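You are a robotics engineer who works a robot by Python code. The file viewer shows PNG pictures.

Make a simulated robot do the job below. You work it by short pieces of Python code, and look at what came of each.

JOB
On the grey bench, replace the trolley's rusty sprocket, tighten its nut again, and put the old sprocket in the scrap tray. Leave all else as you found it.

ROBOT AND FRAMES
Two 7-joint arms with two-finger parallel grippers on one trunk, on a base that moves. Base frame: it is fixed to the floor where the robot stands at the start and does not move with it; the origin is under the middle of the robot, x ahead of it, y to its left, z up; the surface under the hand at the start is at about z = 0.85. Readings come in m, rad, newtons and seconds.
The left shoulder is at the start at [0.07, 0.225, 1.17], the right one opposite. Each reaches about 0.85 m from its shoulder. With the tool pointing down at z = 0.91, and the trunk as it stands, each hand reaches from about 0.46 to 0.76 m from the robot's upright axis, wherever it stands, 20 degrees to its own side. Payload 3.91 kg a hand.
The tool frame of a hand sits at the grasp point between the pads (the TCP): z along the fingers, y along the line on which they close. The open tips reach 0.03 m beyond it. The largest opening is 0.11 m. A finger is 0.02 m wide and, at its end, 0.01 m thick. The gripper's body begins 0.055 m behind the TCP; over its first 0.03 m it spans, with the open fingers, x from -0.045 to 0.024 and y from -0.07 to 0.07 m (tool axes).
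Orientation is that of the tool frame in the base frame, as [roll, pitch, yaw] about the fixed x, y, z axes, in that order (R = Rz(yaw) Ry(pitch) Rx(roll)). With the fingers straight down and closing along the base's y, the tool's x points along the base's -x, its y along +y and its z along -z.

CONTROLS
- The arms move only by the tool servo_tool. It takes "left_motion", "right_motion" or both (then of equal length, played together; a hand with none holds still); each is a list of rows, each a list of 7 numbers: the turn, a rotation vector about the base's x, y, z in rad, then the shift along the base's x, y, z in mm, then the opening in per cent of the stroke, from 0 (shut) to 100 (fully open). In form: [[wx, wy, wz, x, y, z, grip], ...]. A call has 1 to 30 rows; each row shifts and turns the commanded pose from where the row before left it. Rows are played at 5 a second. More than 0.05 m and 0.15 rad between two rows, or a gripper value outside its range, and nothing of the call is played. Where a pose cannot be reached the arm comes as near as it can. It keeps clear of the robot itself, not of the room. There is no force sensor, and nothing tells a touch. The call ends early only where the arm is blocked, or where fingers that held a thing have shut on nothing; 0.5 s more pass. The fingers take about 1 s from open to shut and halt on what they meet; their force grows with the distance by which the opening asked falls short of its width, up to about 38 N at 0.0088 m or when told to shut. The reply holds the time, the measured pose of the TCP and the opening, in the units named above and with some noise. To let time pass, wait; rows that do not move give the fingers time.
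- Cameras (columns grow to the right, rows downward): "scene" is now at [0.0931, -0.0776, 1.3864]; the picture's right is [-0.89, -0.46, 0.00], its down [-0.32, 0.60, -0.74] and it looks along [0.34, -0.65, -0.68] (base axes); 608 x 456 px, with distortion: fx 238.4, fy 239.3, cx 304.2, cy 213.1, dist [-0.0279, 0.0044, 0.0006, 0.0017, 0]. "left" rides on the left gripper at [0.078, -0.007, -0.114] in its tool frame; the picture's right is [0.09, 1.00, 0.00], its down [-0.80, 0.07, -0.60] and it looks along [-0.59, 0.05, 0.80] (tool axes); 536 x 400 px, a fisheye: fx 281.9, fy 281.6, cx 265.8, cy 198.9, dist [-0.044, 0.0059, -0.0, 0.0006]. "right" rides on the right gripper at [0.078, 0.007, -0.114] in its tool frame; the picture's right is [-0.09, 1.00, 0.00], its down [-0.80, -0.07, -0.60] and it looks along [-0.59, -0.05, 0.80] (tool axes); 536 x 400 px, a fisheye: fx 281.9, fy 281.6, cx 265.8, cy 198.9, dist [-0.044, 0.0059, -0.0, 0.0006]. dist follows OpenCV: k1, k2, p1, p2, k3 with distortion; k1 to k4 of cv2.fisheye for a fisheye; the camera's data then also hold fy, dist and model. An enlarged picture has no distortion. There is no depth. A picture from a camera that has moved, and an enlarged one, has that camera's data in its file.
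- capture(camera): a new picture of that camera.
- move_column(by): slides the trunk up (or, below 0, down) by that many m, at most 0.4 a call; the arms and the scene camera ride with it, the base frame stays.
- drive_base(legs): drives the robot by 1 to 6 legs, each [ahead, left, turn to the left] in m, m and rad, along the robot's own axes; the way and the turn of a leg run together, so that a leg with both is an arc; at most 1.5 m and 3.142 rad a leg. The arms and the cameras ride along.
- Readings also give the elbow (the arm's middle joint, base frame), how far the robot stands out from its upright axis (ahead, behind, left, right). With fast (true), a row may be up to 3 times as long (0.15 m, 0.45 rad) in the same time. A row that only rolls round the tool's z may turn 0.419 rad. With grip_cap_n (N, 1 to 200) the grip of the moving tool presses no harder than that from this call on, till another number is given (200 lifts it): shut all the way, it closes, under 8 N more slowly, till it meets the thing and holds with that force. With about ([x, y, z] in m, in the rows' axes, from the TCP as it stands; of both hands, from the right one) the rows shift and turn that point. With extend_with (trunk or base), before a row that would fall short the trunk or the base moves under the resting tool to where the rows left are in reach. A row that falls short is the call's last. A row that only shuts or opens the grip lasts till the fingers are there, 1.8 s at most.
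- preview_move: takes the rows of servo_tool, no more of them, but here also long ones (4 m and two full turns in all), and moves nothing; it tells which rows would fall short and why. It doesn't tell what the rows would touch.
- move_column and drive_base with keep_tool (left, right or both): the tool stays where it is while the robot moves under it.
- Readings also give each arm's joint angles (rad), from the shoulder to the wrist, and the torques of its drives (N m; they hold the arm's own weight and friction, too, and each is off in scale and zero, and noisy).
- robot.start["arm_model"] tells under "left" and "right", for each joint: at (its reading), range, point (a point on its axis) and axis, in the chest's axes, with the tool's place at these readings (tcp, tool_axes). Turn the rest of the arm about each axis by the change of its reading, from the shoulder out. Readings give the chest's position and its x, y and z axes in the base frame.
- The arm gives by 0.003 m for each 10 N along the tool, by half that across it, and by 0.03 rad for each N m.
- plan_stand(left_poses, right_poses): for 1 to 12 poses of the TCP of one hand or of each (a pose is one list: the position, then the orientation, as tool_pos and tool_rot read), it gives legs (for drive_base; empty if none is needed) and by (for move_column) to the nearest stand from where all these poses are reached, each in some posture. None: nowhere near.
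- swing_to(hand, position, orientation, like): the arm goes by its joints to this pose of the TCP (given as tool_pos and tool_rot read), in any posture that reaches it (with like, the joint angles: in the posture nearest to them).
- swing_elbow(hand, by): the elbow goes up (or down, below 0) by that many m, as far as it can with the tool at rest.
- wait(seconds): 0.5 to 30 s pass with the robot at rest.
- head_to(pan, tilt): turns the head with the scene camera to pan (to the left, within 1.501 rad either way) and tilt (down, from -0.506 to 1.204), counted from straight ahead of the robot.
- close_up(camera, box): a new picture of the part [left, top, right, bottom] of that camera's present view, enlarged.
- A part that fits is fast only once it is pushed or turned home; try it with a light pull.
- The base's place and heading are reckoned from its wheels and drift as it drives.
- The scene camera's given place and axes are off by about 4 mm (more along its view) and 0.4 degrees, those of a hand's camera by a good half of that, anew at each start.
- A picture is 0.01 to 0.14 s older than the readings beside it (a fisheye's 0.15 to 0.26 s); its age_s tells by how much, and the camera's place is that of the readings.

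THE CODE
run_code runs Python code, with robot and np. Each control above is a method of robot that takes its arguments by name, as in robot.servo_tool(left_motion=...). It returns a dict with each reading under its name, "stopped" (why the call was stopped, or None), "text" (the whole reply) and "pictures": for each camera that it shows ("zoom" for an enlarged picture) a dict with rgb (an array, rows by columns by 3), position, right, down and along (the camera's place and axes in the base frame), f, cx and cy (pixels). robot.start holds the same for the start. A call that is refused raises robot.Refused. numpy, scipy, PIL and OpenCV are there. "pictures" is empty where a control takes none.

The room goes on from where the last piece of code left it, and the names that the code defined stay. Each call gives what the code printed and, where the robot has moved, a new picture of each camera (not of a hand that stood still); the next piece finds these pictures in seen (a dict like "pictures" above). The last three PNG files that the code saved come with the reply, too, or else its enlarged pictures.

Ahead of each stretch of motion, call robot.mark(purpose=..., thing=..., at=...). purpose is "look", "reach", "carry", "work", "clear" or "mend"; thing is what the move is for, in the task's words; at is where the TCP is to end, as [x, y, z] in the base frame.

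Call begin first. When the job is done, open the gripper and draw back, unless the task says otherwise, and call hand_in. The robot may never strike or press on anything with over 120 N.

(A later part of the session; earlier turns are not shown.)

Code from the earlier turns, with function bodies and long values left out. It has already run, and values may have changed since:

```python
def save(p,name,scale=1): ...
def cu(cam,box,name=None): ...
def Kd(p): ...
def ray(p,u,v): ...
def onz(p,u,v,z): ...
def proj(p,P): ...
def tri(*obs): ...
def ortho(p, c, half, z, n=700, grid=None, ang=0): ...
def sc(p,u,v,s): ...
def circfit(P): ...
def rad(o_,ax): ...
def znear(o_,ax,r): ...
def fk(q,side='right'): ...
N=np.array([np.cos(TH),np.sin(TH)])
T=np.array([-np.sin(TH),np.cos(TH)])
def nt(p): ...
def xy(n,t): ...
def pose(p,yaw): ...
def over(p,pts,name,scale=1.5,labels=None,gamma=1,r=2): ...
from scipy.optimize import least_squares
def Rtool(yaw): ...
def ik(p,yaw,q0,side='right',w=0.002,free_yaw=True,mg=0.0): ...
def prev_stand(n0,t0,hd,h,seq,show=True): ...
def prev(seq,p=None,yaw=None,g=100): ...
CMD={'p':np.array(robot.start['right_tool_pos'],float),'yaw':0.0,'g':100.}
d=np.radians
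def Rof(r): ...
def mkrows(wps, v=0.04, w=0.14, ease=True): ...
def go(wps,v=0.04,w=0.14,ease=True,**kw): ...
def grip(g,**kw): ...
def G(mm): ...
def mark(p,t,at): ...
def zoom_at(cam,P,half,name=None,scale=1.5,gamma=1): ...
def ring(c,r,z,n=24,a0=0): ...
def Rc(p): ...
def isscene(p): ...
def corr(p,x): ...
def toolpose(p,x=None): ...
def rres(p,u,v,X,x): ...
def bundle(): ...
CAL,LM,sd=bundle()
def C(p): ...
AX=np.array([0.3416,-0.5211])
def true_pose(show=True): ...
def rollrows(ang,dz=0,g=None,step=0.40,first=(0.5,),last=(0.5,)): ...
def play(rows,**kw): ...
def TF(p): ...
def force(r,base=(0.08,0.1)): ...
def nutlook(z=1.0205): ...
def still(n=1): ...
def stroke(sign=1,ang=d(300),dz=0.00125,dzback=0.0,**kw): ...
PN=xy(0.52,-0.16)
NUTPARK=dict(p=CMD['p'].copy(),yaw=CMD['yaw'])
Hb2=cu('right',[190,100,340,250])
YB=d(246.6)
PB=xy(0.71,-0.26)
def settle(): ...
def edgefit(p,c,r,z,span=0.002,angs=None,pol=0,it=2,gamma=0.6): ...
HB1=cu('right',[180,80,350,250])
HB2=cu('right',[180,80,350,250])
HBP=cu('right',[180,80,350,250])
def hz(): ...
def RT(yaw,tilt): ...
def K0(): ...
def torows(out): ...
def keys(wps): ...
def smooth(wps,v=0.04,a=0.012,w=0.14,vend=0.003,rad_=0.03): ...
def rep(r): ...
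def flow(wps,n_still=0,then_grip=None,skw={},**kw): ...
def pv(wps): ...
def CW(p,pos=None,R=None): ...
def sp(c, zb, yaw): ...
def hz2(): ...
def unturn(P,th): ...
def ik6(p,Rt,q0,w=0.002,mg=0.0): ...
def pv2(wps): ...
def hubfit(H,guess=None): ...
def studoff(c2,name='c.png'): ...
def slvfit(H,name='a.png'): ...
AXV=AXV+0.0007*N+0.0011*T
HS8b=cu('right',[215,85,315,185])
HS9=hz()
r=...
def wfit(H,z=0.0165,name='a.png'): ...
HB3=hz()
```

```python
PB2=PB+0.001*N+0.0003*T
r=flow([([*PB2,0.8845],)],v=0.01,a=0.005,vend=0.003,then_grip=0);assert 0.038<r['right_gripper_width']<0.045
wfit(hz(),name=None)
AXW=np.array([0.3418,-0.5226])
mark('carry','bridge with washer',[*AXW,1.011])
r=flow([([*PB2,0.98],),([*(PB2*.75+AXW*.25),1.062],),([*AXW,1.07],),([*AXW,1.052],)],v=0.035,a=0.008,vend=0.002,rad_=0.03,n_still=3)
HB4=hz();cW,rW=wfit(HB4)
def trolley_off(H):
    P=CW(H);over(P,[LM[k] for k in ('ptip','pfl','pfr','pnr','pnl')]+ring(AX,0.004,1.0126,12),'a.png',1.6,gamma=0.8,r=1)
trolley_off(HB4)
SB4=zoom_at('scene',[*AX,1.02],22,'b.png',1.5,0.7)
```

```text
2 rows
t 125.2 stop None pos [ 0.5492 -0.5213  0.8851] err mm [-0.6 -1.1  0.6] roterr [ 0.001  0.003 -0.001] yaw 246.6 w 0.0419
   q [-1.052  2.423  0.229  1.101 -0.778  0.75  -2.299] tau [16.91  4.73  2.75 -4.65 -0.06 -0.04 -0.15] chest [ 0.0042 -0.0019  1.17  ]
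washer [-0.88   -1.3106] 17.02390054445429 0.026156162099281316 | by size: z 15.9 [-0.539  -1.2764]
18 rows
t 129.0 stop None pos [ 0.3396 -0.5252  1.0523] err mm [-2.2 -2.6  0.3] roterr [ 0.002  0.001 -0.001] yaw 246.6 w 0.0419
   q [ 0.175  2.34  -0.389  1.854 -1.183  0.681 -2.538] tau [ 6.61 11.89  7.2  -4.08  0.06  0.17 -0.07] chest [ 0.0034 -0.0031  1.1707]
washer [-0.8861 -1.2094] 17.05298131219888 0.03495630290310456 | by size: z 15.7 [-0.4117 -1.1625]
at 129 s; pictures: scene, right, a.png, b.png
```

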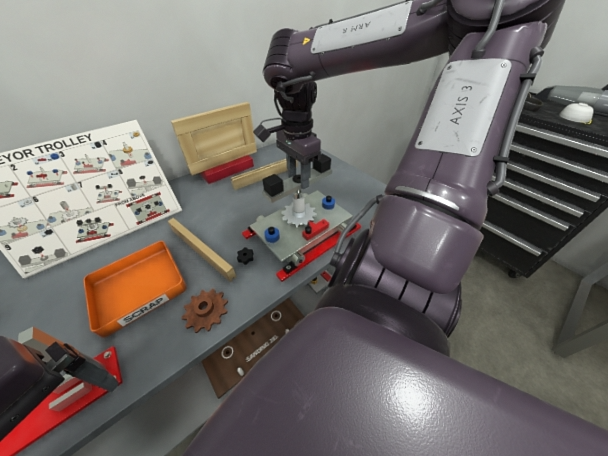

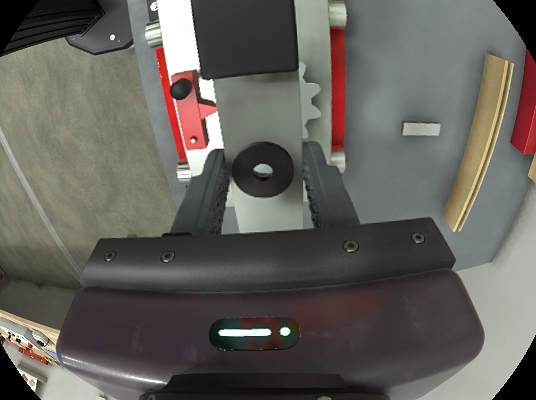

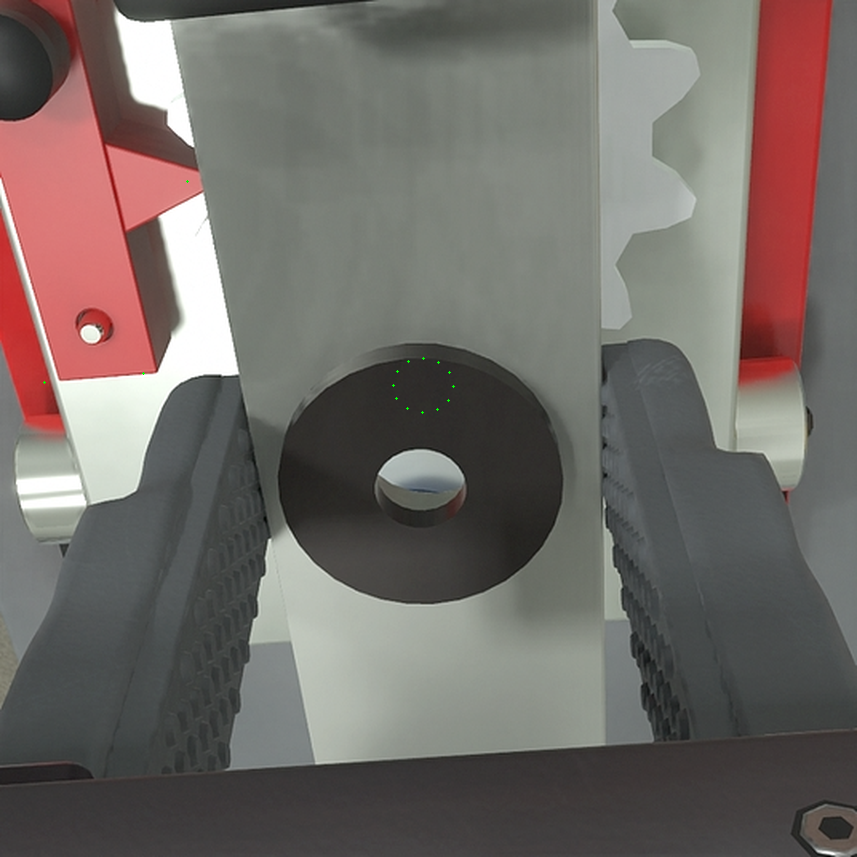

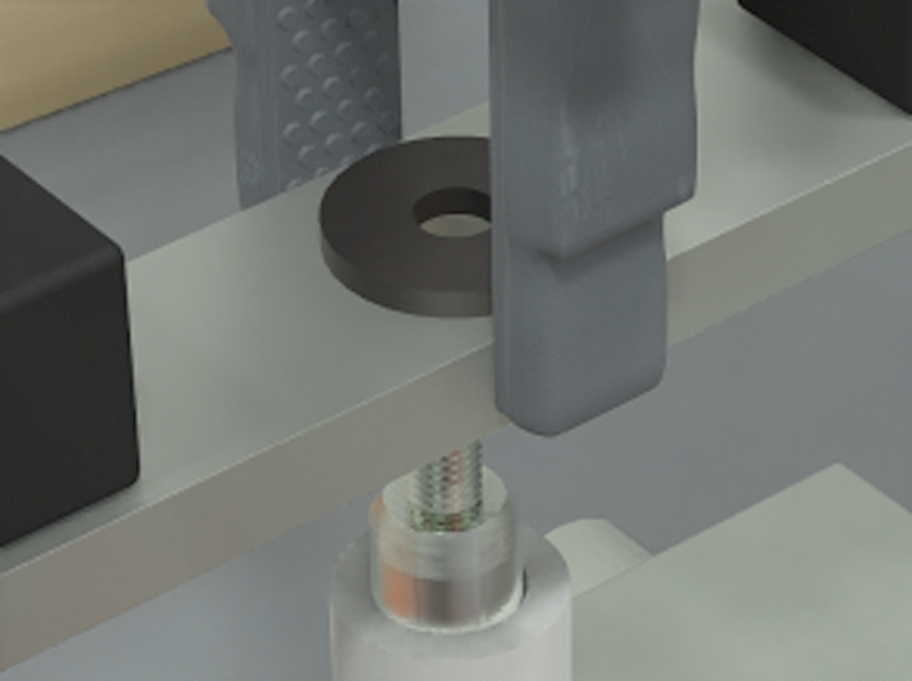

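```python
Rb_=RT(YB,0)
def lm_tool(H,pts_,s,zt):
    P=CW(H,[0,0,zt],Rb_);return np.array([onz(*sc(P,u,v,s),0.916)[:2] for u,v in pts_])
ref=lm_tool(HB1,[(101,417),(46,193),(68,273)],1.4,0.9965+0.0151)-(Rb_@[-0.00085,-0.00043,0])[:2]
def offs(H,pts_,s,zt,cw):
    cur=lm_tool(H,pts_,s,zt)-(Rb_@[*cw,0])[:2];o=cur-ref;print('hand: move by (N,T)',[nt(x).round(4)*1000 for x in o]);return o.mean(0)
o=offs(HB4,[(156,372),(105,145),(125,232)],1.6,1.0522,[-0.00047,-0.0012])
def scene_w(S,zt):
    P=C(S);c,rr,e,p=edgefit(P,AX,0.017,zt-0.0158,0.004,pol=1,angs=range(-65,35,3),it=3)
    x=least_squares(lambda x:np.linalg.norm(p[:,:2]-x,axis=1)-0.01695,c,loss='cauchy',f_scale=0.0002).x
    print('scene: move by (N,T)',nt(AX-x)*1000,'across view',(AX-x)@[np.cos(d(29.3)),np.sin(d(29.3))]*1000);over(P,list(p)+ring(AX,0.00525,zt-0.0158,12)+ring(AX,0.016,0.979,16),'b.png',1.5,gamma=0.7,r=1);return AX-x
o2=scene_w(SB4,1.0522);print('hand across view',o@[np.cos(d(29.3)),np.sin(d(29.3))]*1000)
```

```text
hand: move by (N,T) [array([2. , 1.6]), array([1.4, 0.1]), array([ 1.2, -0.8])]
scene: move by (N,T) [1.1293 1.8605] across view 2.1641273266084737
hand across view 1.1812372259207777
at 129 s; pictures: b.png
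```

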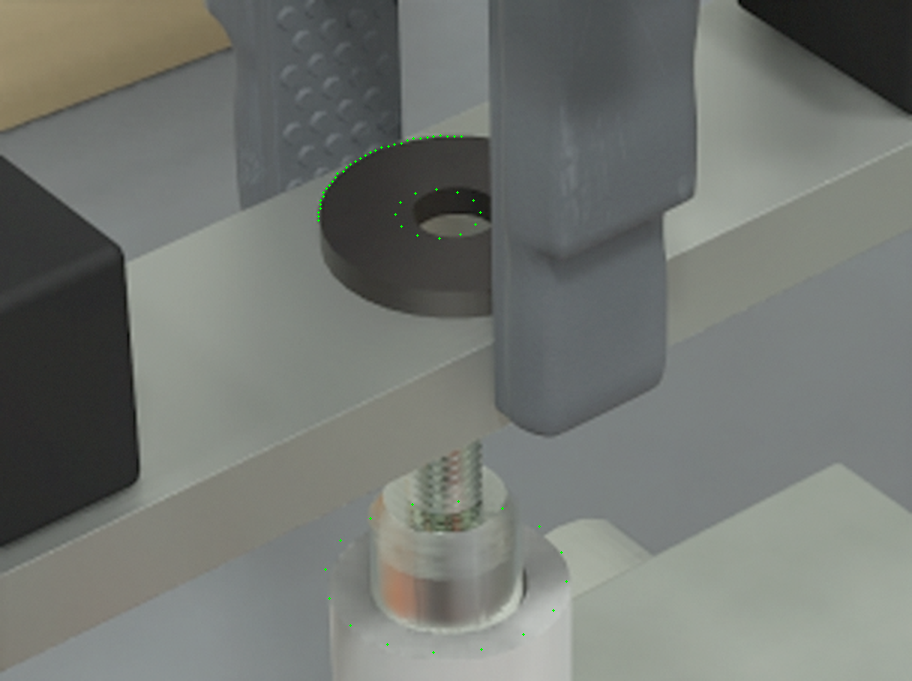

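```python
AXW=AXW+0.0012*N+0.0015*T
r=flow([([*AXW,1.046],),([*AXW,1.0355],)],v=0.006,a=0.004,vend=0.002,rad_=0.003,n_still=2)
def look_w(zt):
    S=zoom_at('scene',[*AX,1.01],22);o=scene_w(S,zt)
    H=cu('right',[228,135,298,205]);over(TF(H),ring([-0.00047,-0.0012],0.004,zt-1.0126,16),'a.png',1.4,gamma=0.5,r=1);return S,H,o
SB5,HB5,o=look_w(1.0355)
```

```text
6 rows
t 130.3 stop None pos [ 0.3409 -0.5225  1.0351] err mm [-2.6 -0.8 -0.4] roterr [ 0.002  0.001 -0.001] yaw 246.6 w 0.0419
   q [ 0.162  2.307 -0.398  1.868 -1.159  0.637 -2.512] tau [ 6.42 12.13  7.2  -4.19  0.05  0.26 -0.1 ] chest [ 0.0032 -0.003   1.1707]
scene: move by (N,T) [ 1.0836 -1.4623] across view -0.5050671233648242
at 130 s; pictures: scene, right, b.png, a.png
```

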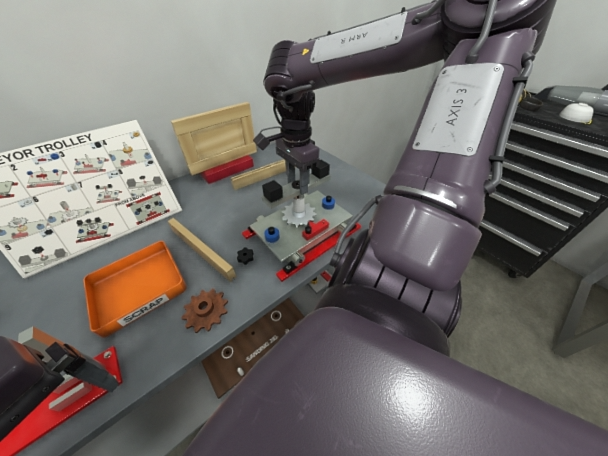

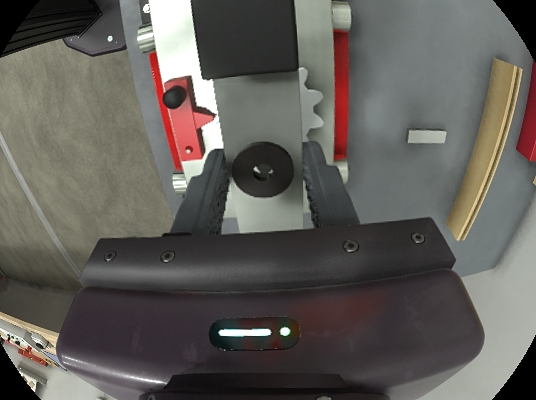

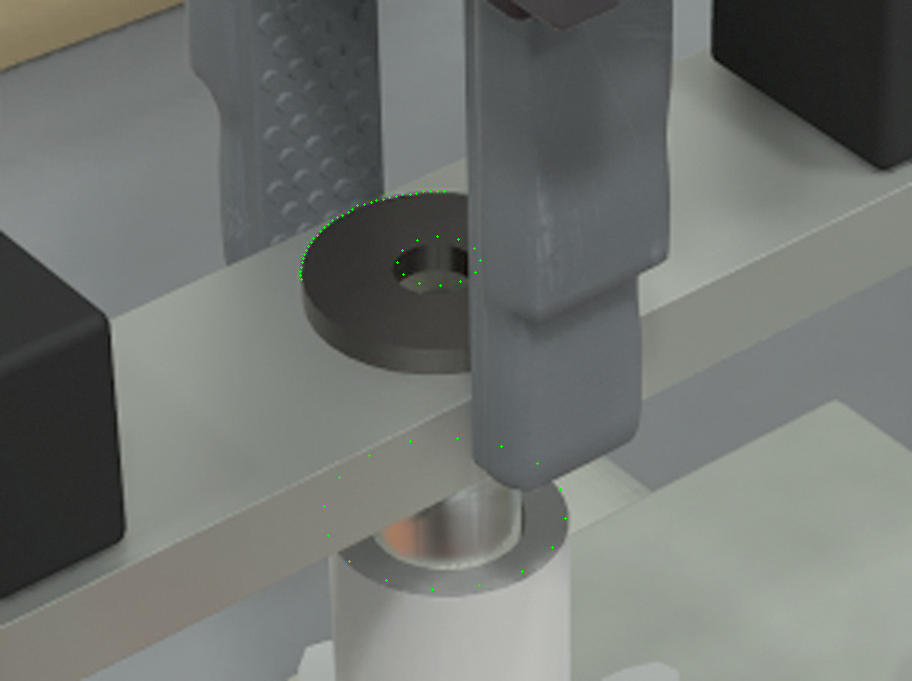

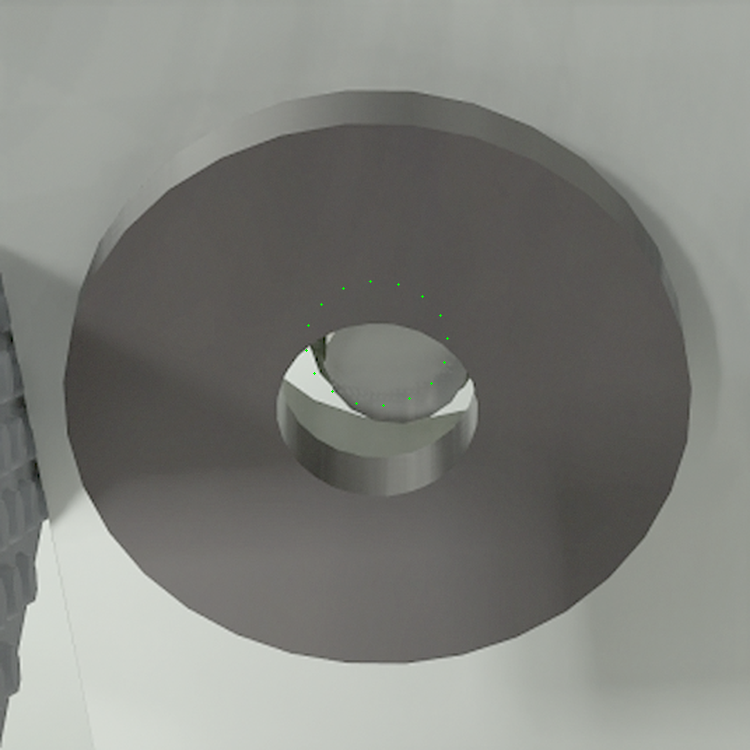

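```python
AXW=AXW+0.001*N-0.00115*T
r=flow([([*AXW,1.0345],)],v=0.006,a=0.004,vend=0.003,n_still=2)
SB6,HB6,o=look_w(1.0345)
```

```text
3 rows
t 131.0 stop None pos [ 0.3419 -0.5239  1.0338] err mm [-2.1 -0.7 -0.7] roterr [ 0.002  0.001 -0.001] yaw 246.6 w 0.0419
   q [ 0.161  2.306 -0.4    1.864 -1.157  0.637 -2.515] tau [ 6.47 12.38  6.98 -3.57  0.02  0.15 -0.1 ] chest [ 0.0033 -0.0031  1.1707]
scene: move by (N,T) [-0.1713 -0.0146] across view -0.11553653981812104
at 131 s; pictures: scene, b.png, a.png
```

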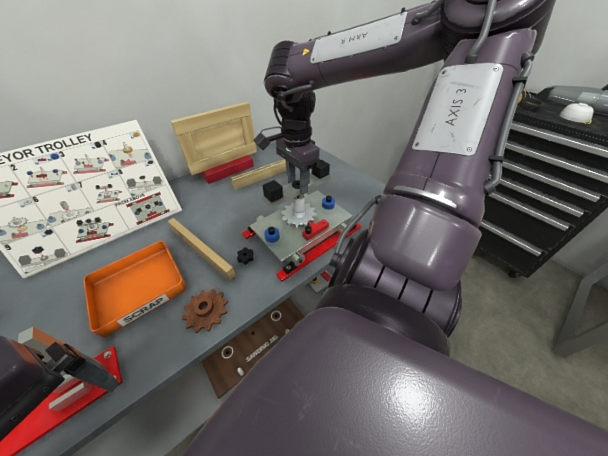

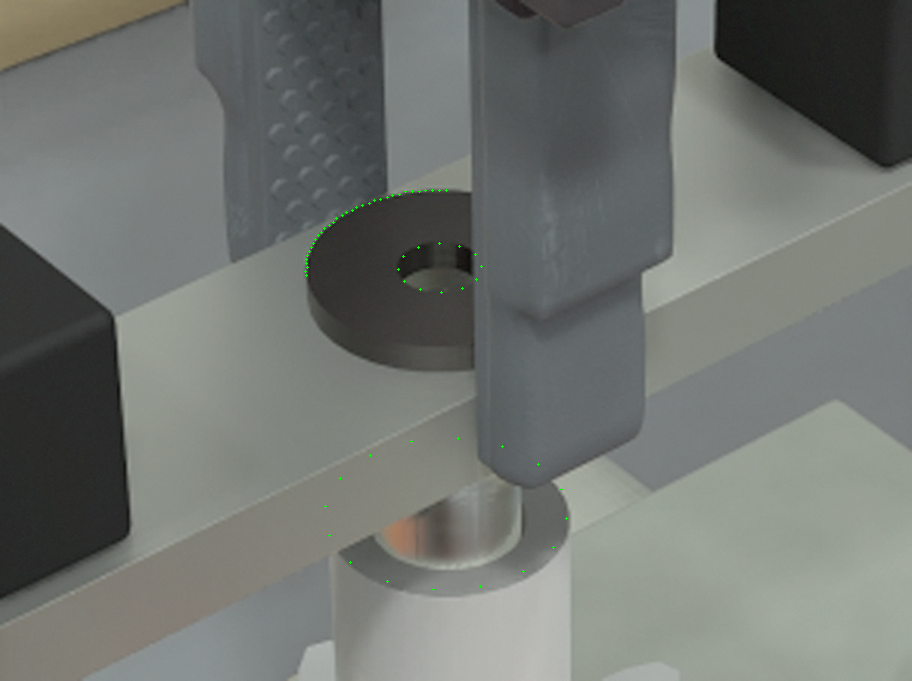

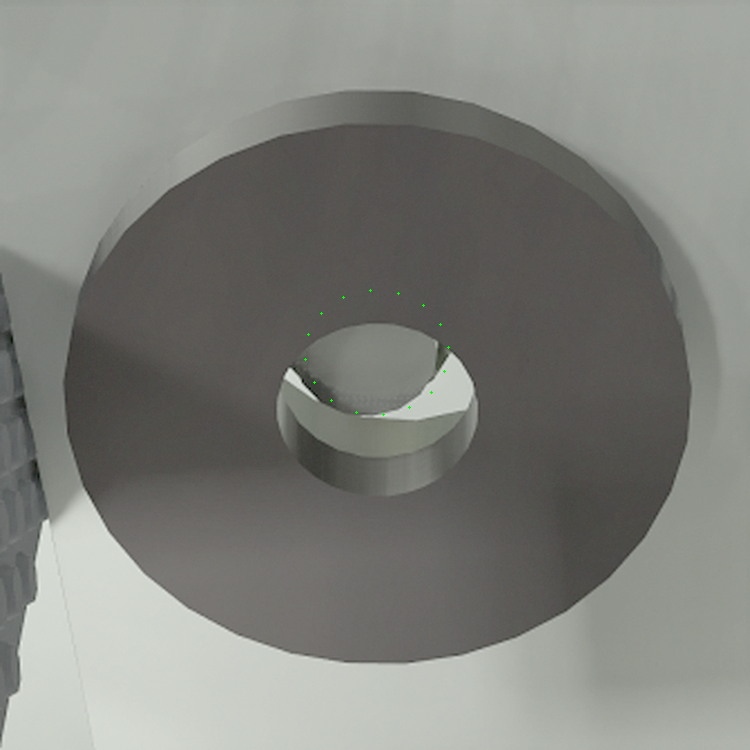

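```python
AXW=AXW-0.00035*N
r=flow([([*AXW,1.0335],),([*AXW,1.026],)],v=0.002,a=0.002,vend=0.002,rad_=0.0005,n_still=2)
SB7,HB7,o=look_w(1.026)
```

```text
7 rows
t 132.5 stop None pos [ 0.3424 -0.5239  1.0249] err mm [-1.2 -0.9 -1.1] roterr [ 0.002  0.001 -0.001] yaw 246.6 w 0.0419
   q [ 0.159  2.292 -0.41   1.869 -1.145  0.618 -2.51 ] tau [ 6.55 12.26  7.   -3.93  0.01  0.23 -0.11] chest [ 0.0032 -0.003   1.1707]
scene: move by (N,T) [-0.2822  0.1611] across view -0.04316693594574263
at 133 s; pictures: scene, right, b.png, a.png
```

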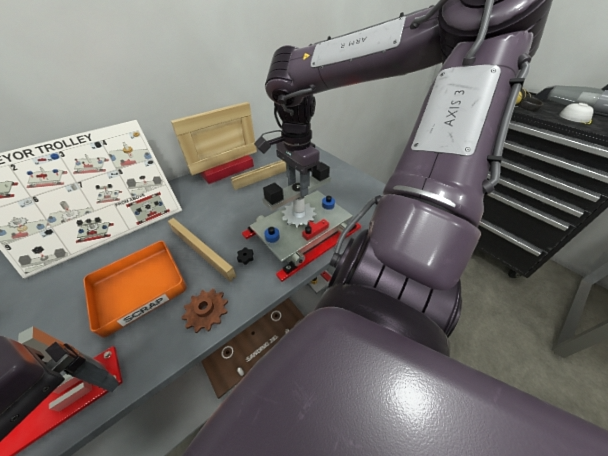

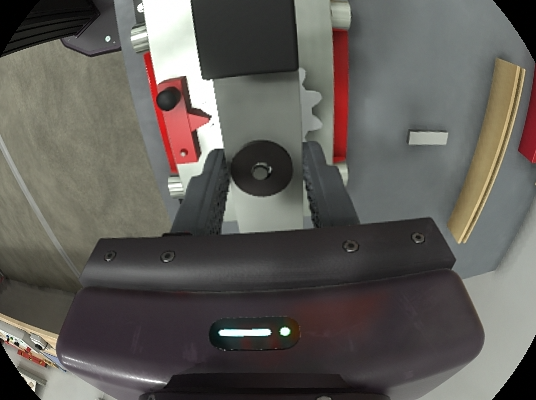

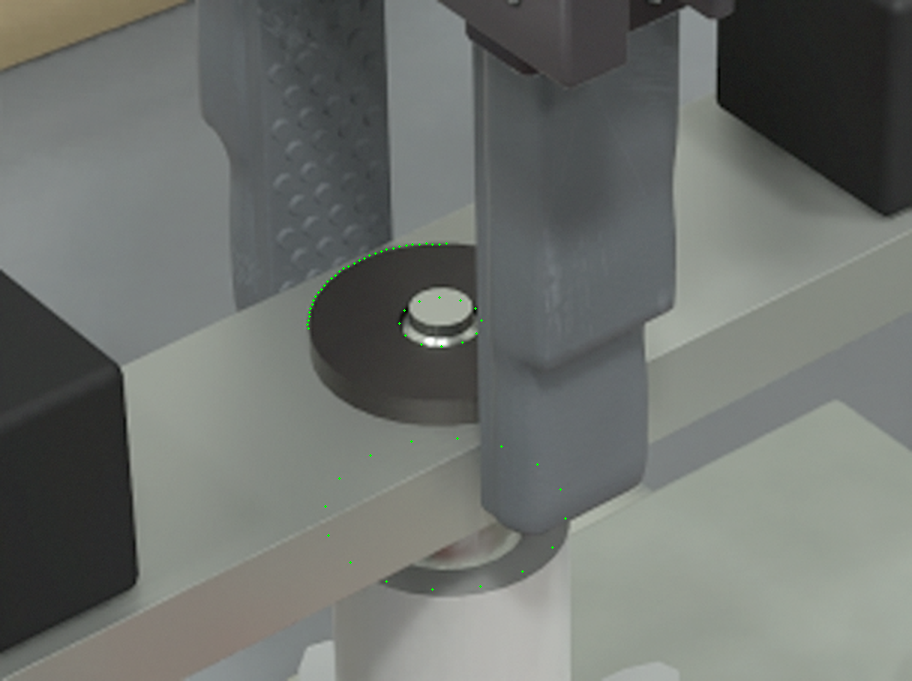

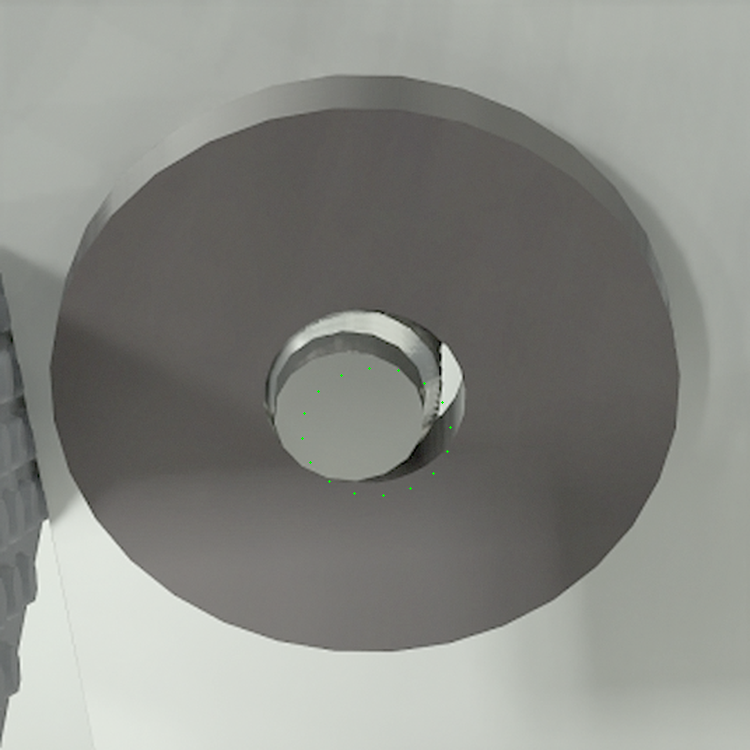

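```python
AXW=AXW-0.0018*N+0.0016*T
r=flow([([*AXW,1.026],),([*AXW,1.018],)],v=0.0025,a=0.002,vend=0.002,rad_=0.001,n_still=1);print(force(r))
SB8,HB8,o=look_w(1.018);wfit(hz(),name=None)
```

```text
6 rows
t 133.9 stop None pos [ 0.3418 -0.5219  1.0181] err mm [-0.8 -1.1  0.1] roterr [ 0.002  0.001 -0.001] yaw 246.6 w 0.0419
   q [ 0.169  2.262 -0.412  1.88  -1.159  0.586 -2.505] tau [ 7.59 12.19  6.78 -3.41  0.11  0.05 -0.06] chest [ 0.0032 -0.003   1.1708]
[ 0.2 -0.2]
scene: move by (N,T) [-0.0168 -0.1654] across view -0.1416937173061368
washer [-1.2261 -0.4693] 17.048852053489213 0.03036192480777508 | by size: z 15.7 [-0.7686 -0.4286]
at 134 s; pictures: scene, right, b.png, a.png
```

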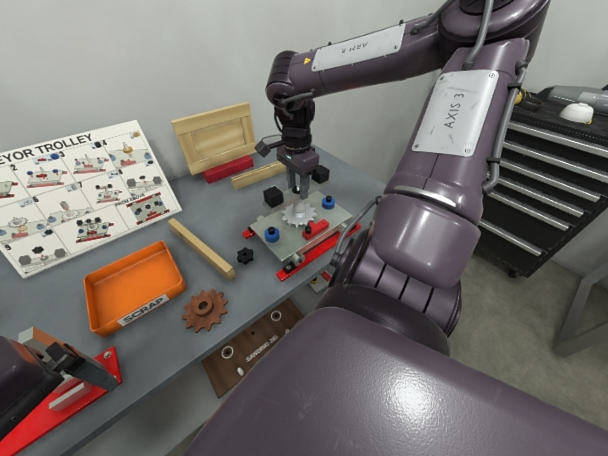

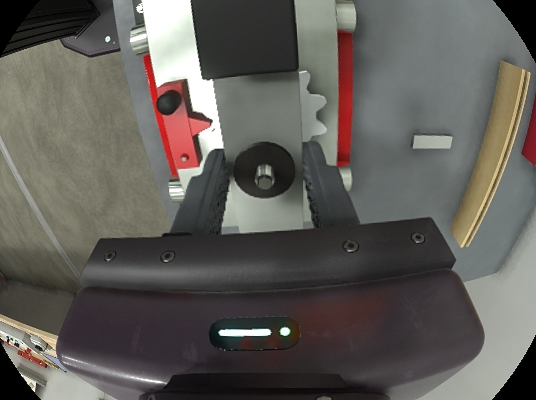

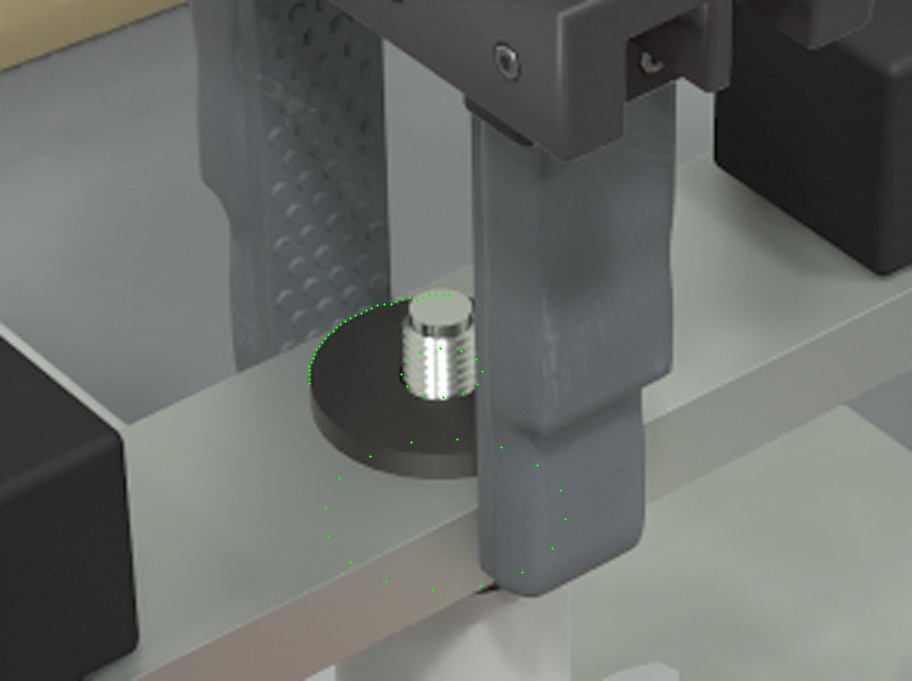

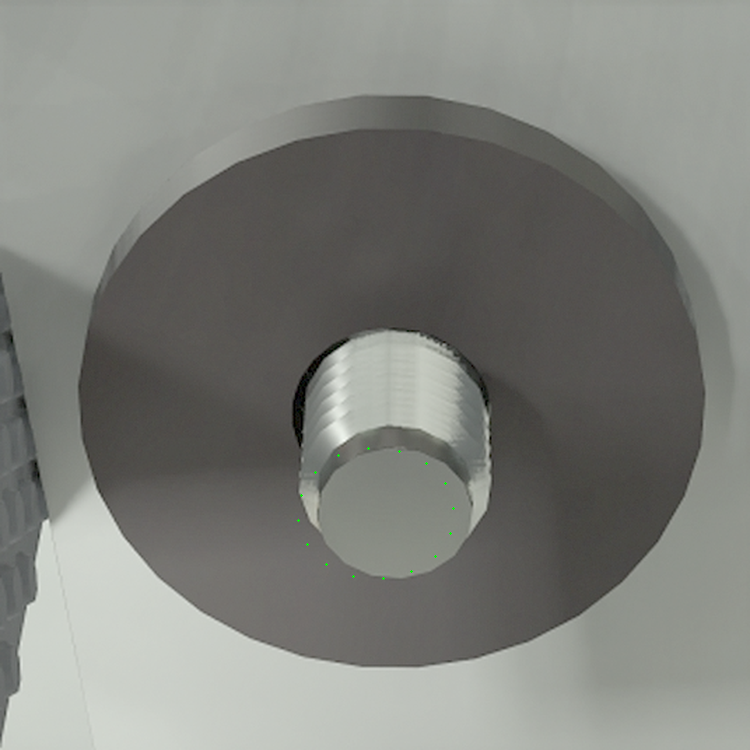

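```python
mark('work','bridge with washer',[*AXW,1.011])
r=flow([([*AXW,1.007],)],v=0.003,a=0.003,vend=0.002,n_still=1);print(force(r))
HB9=hz();wfit(HB9)
Sx=cu('scene',[262,165,338,222]);over(C(Sx),[LM[k] for k in LM],'b.png',1.6,r=1.5)
```

```text
6 rows
t 135.1 stop None pos [ 0.3434 -0.5222  1.0107] err mm [ 0.8 -1.4  3.7] roterr [ 0.001  0.001 -0.001] yaw 246.6 w 0.0419
   q [ 0.155  2.248 -0.412  1.878 -1.148  0.572 -2.499] tau [ 3.69  9.06  5.65 -2.37  0.61  0.04 -0.13] chest [ 0.0029 -0.0009  1.1699]
[2.1 0.2]
washer [-1.7865 -0.4308] 17.183018376151765 0.03031281638774669 | by size: z 14.7 [-0.709 -0.336]
at 135 s; pictures: scene, right, a.png, b.png
```

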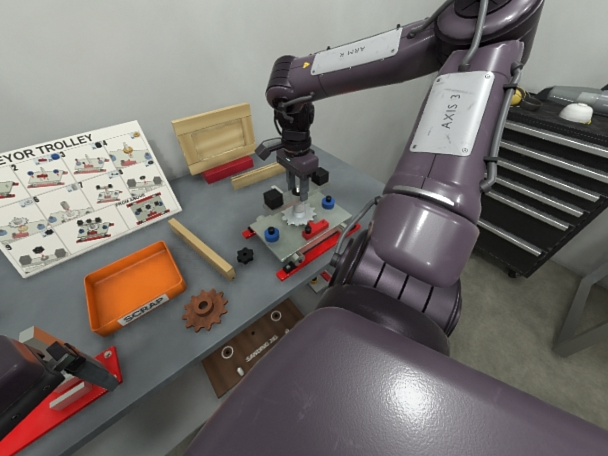

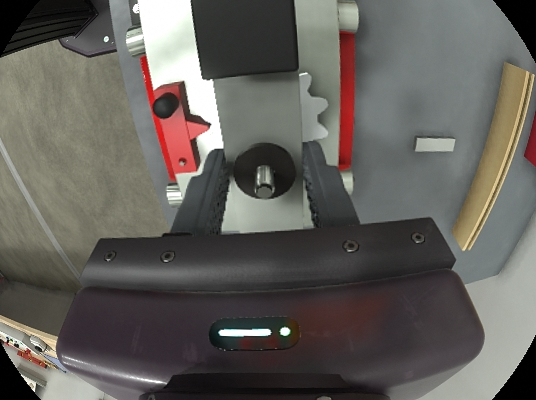

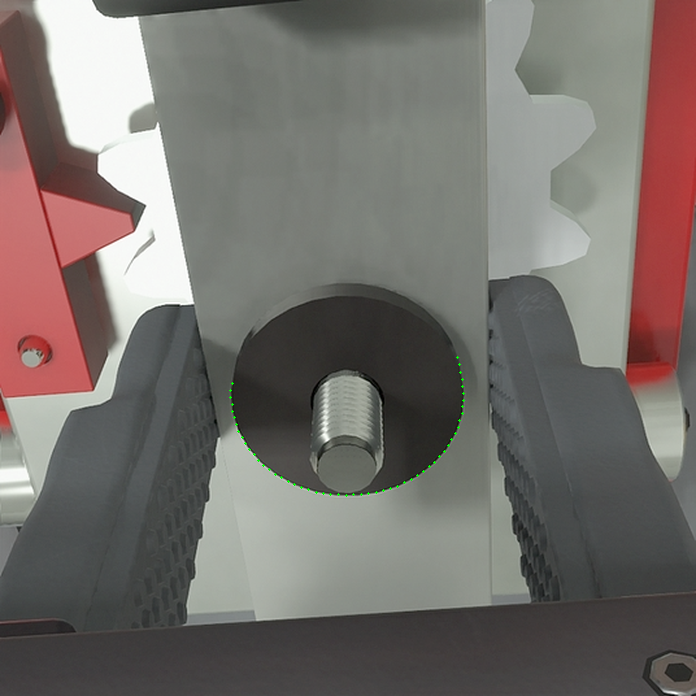

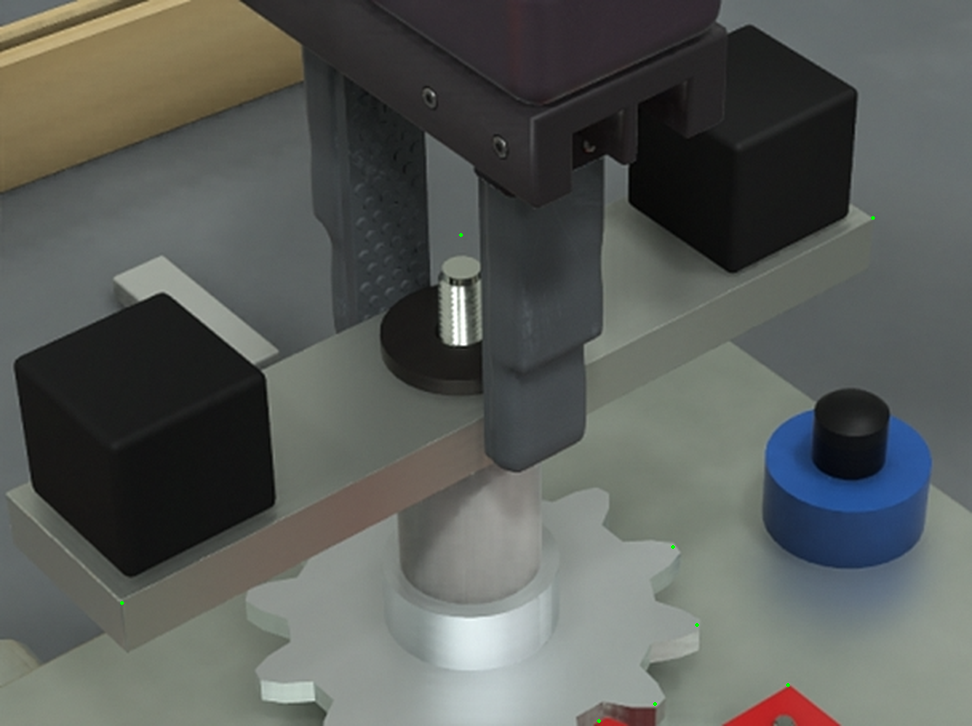

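```python
mark('clear','bridge with washer',[*AXW,1.08])
r=flow([([*AXW,1.0105],)],v=0.01,a=0.01,vend=0.005,then_grip=G(58))
YT=NUTPARK['yaw'];mark('reach','nut',NUTPARK['p'])
r=flow([([*AXW,1.085],),([*PN,1.085],YT),([*PN,0.885],)],v=0.045,a=0.013,vend=0.003,rad_=0.025,n_still=2)
def nutfit(H,name='a.png'):
    P=TF(H);g=(H['rgb'].astype(float)/255)**0.5
    c,rr,e,p=edgefit(P,[0,0],0.00525,0.0098,0.0035,gamma=0.4,angs=range(60,300,4),it=3);print('nut hole',c*1000,rr*1000,e*1000)
    if name: over(P,list(p)+ring(c,0.024,0.0098,6),name,1.3,gamma=0.55,r=1)
    return c
nutfit(Hb2,None);HT0=cu('right',[190,100,340,250]);cT=nutfit(HT0)
Sx=cu('scene',[262,165,338,222]);over(C(Sx),[LM[k] for k in LM],'b.png',1.6,r=1.5)
```

```text
2 rows
t 136.2 stop None pos [ 0.3423 -0.5217  1.0095] err mm [-0.3 -0.9 -1. ] roterr [ 0.003  0.003 -0.001] yaw 246.6 w 0.0575
   q [ 0.155  2.248 -0.412  1.88  -1.148  0.572 -2.499] tau [ 5.6  11.88  6.65 -2.91  0.04  0.2  -0.07] chest [ 0.0026 -0.0023  1.1697]
16 rows
t 139.5 stop None pos [ 0.4134 -0.3523  0.8845] err mm [-0.6  0.7 -0.5] roterr [ 0.     0.001 -0.001] yaw 245.5 w 0.0575
   q [-0.614  2.243  0.218  2.025 -0.888  0.272 -1.878] tau [11.03  6.66  5.85 -1.23  0.03  0.23 -0.06] chest [ 0.0042 -0.0025  1.1724]
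nut hole [-0.4133  0.0466] 5.33025311584885 0.024150207891763826
nut hole [-0.0946  1.3283] 5.2402919197305575 0.05095922640649137
at 140 s; pictures: scene, right, a.png, b.png
```

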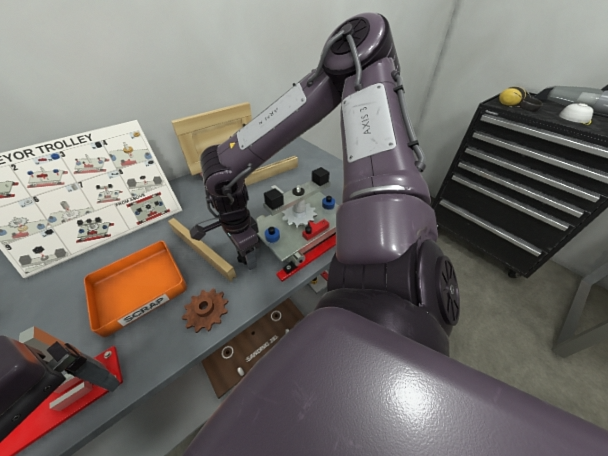

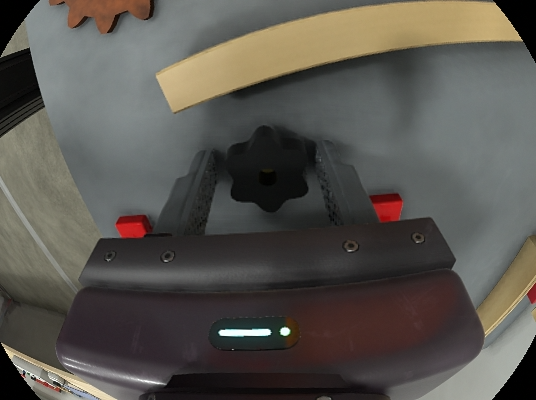

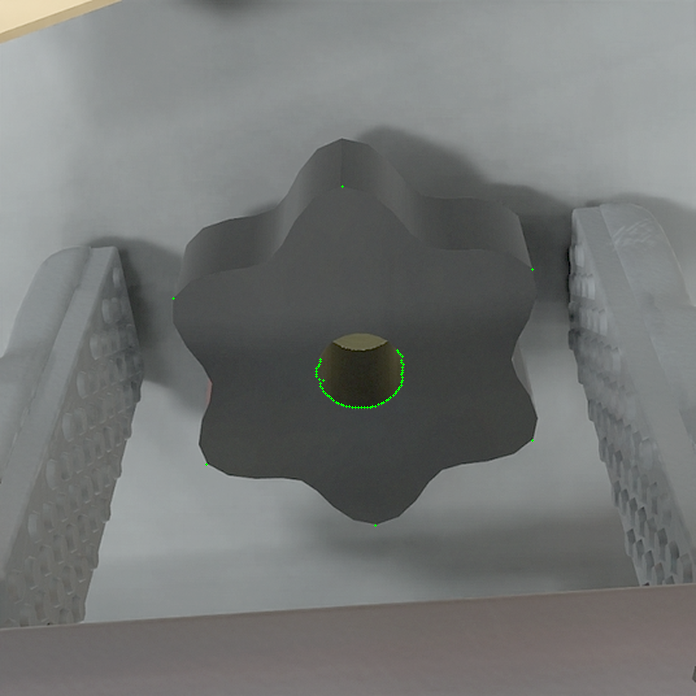

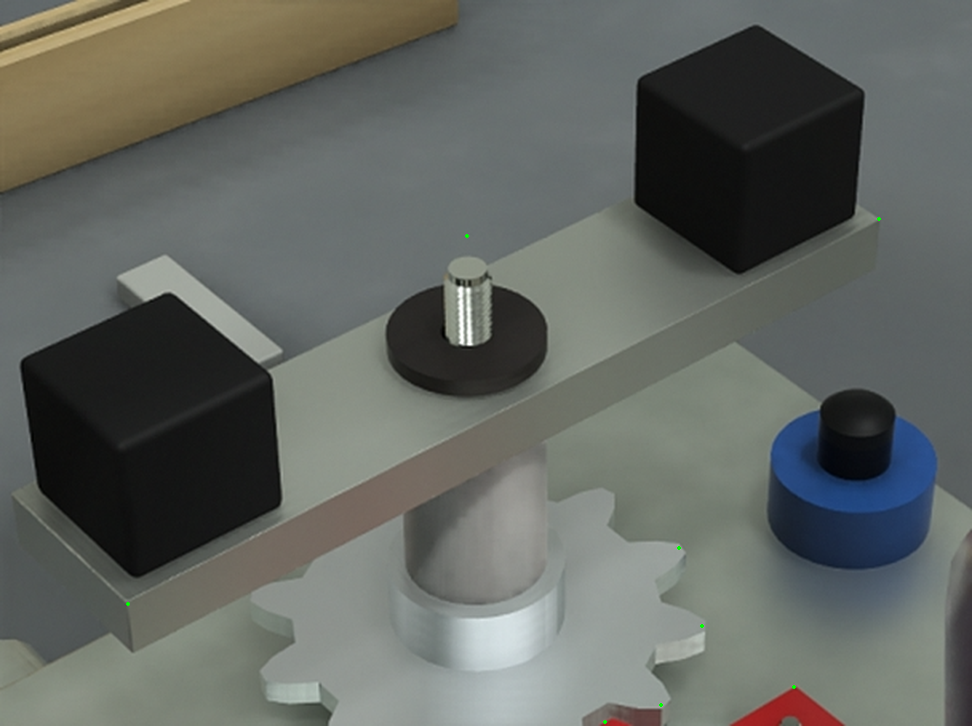

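```python
PN2=PN+0.0012*N
r=flow([([*PN2,0.885],)],v=0.01,a=0.005,vend=0.003,then_grip=0);assert 0.036<r['right_gripper_width']<0.043
AXT=np.array([0.3420,-0.5212])
mark('carry','nut',[*AXT,1.036])
r=flow([([*PN2,1.085],),([*AXT,1.085],),([*AXT,1.051],)],v=0.042,a=0.011,vend=0.002,rad_=0.02,n_still=3)
def nutlook2(zt):
    H=cu('right',[190,90,340,240]);c=nutfit(H,None);P=TF(H)
    cw,rw,e,p=edgefit(P,[0,0],0.017,zt-0.9965,0.0025,angs=range(-50,50,3),pol=1,gamma=0.5)
    x=least_squares(lambda x:np.linalg.norm(p[:,:2]-x,axis=1)-0.01695,cw,loss='cauchy',f_scale=0.0002).x;print('washer in tool',x*1000,'move (N,T)',(x-c)[::-1]*1000)
    over(P,list(p)+ring(c,0.017,zt-0.9965,24),'a.png',1.5,gamma=0.55,r=1)
    S=zoom_at('scene',[*AX,1.022],22);over(C(S),ring(AX,0.00525,zt-0.010,12)+ring(AX,0.005,0.9965,12),'b.png',1.6,gamma=0.55,r=1);return H,S
HT1,ST1=nutlook2(1.051)
```

```text
2 rows
t 141.0 stop None pos [ 0.4144 -0.3541  0.884 ] err mm [-0.7 -0.6 -1. ] roterr [0.003 0.    0.002] yaw 245.5 w 0.0395
   q [-0.618  2.244  0.218  2.014 -0.887  0.281 -1.883] tau [11.26  6.93  5.9  -1.14  0.1   0.08 -0.17] chest [ 0.0042 -0.0024  1.1724]
17 rows
t 144.5 stop None pos [ 0.3422 -0.5211  1.0502] err mm [ 0.2  0.1 -0.8] roterr [0.003 0.    0.002] yaw 245.5 w 0.0395
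   q [ 0.183  2.306 -0.368  1.848 -1.223  0.656 -2.529] tau [ 5.07 11.37  6.33 -3.2   0.06  0.19 -0.12] chest [ 0.0034 -0.0012  1.1703]
nut hole [-0.5481 -0.0261] 5.129888086771598 0.061560284919371086
washer in tool [-0.364   0.3276] move (N,T) [0.3537 0.1841]
at 145 s; pictures: scene, right, a.png, b.png
```

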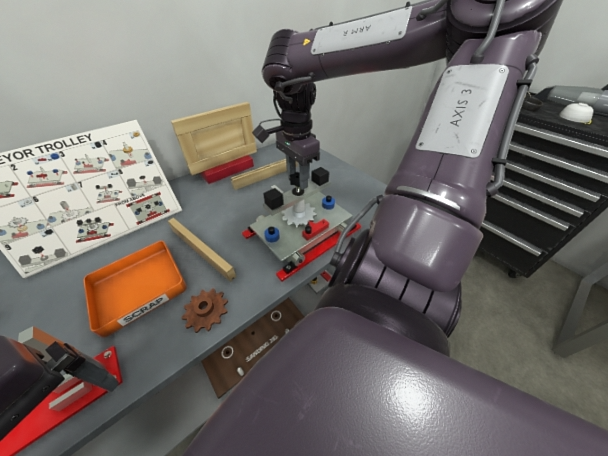

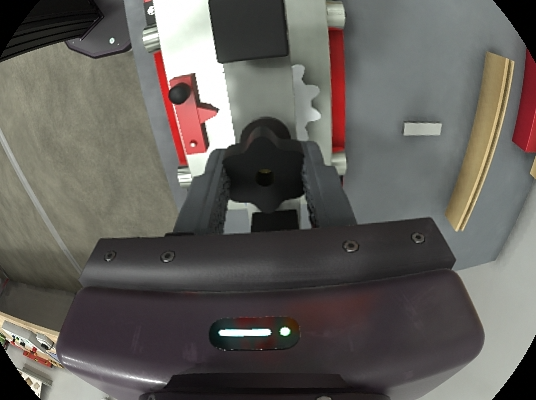

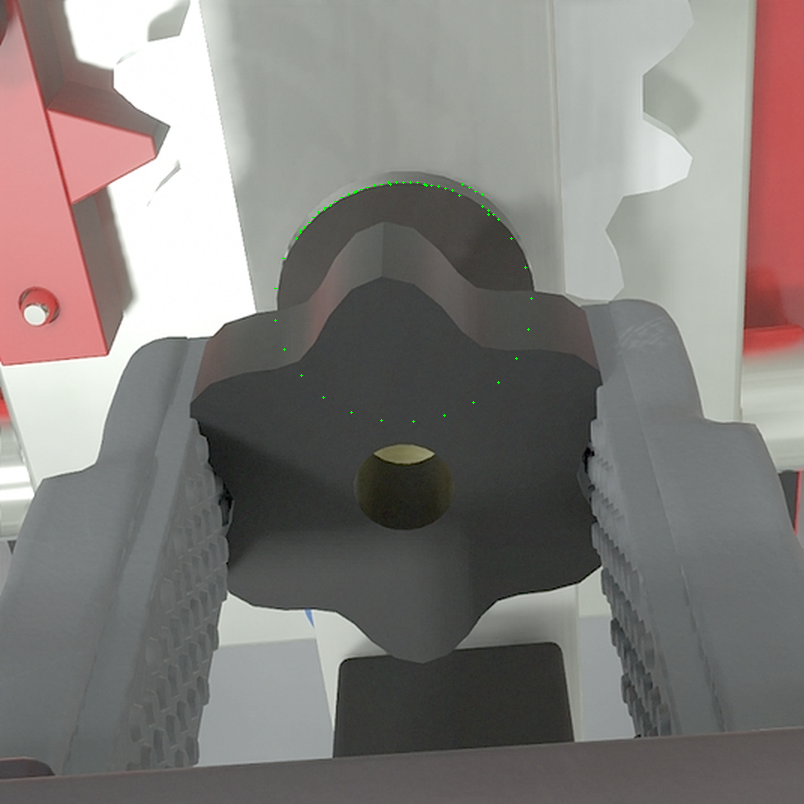

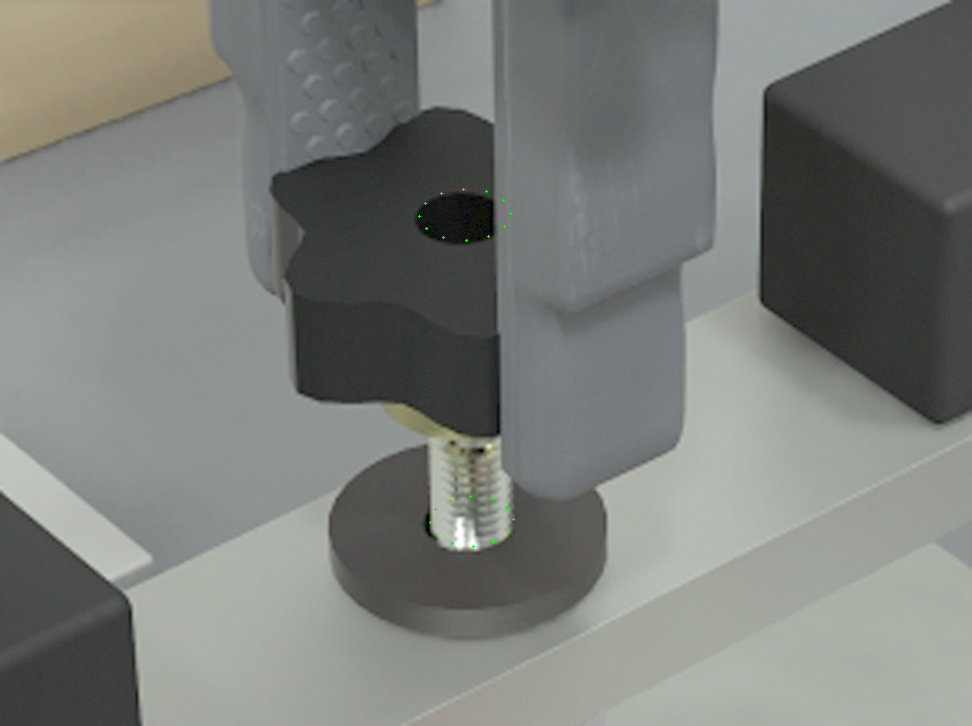

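```python
AXT=AXT-0.0004*T
r=flow([([*AXT,1.049],),([*AXT,1.0355],)],v=0.003,a=0.002,vend=0.002,rad_=0.001,n_still=1);print(force(r))
HT2,ST2=nutlook2(1.0365)
```

```text
8 rows
t 146.2 stop None pos [ 0.3393 -0.5229  1.0363] err mm [-2.5 -1.3  0.8] roterr [ 0.003 -0.001  0.002] yaw 245.5 w 0.0395
   q [ 0.19   2.281 -0.391  1.864 -1.203  0.621 -2.515] tau [ 4.52 11.19  5.51 -2.82 -0.47  0.31 -0.05] chest [ 0.0038 -0.0012  1.1704]
[-2.4  0.5]
nut hole [-0.2715 -0.01  ] 5.341837811869756 0.024351871720175357
washer in tool [0.2164 0.1667] move (N,T) [0.1767 0.4879]
at 146 s; pictures: scene, right, a.png, b.png
```

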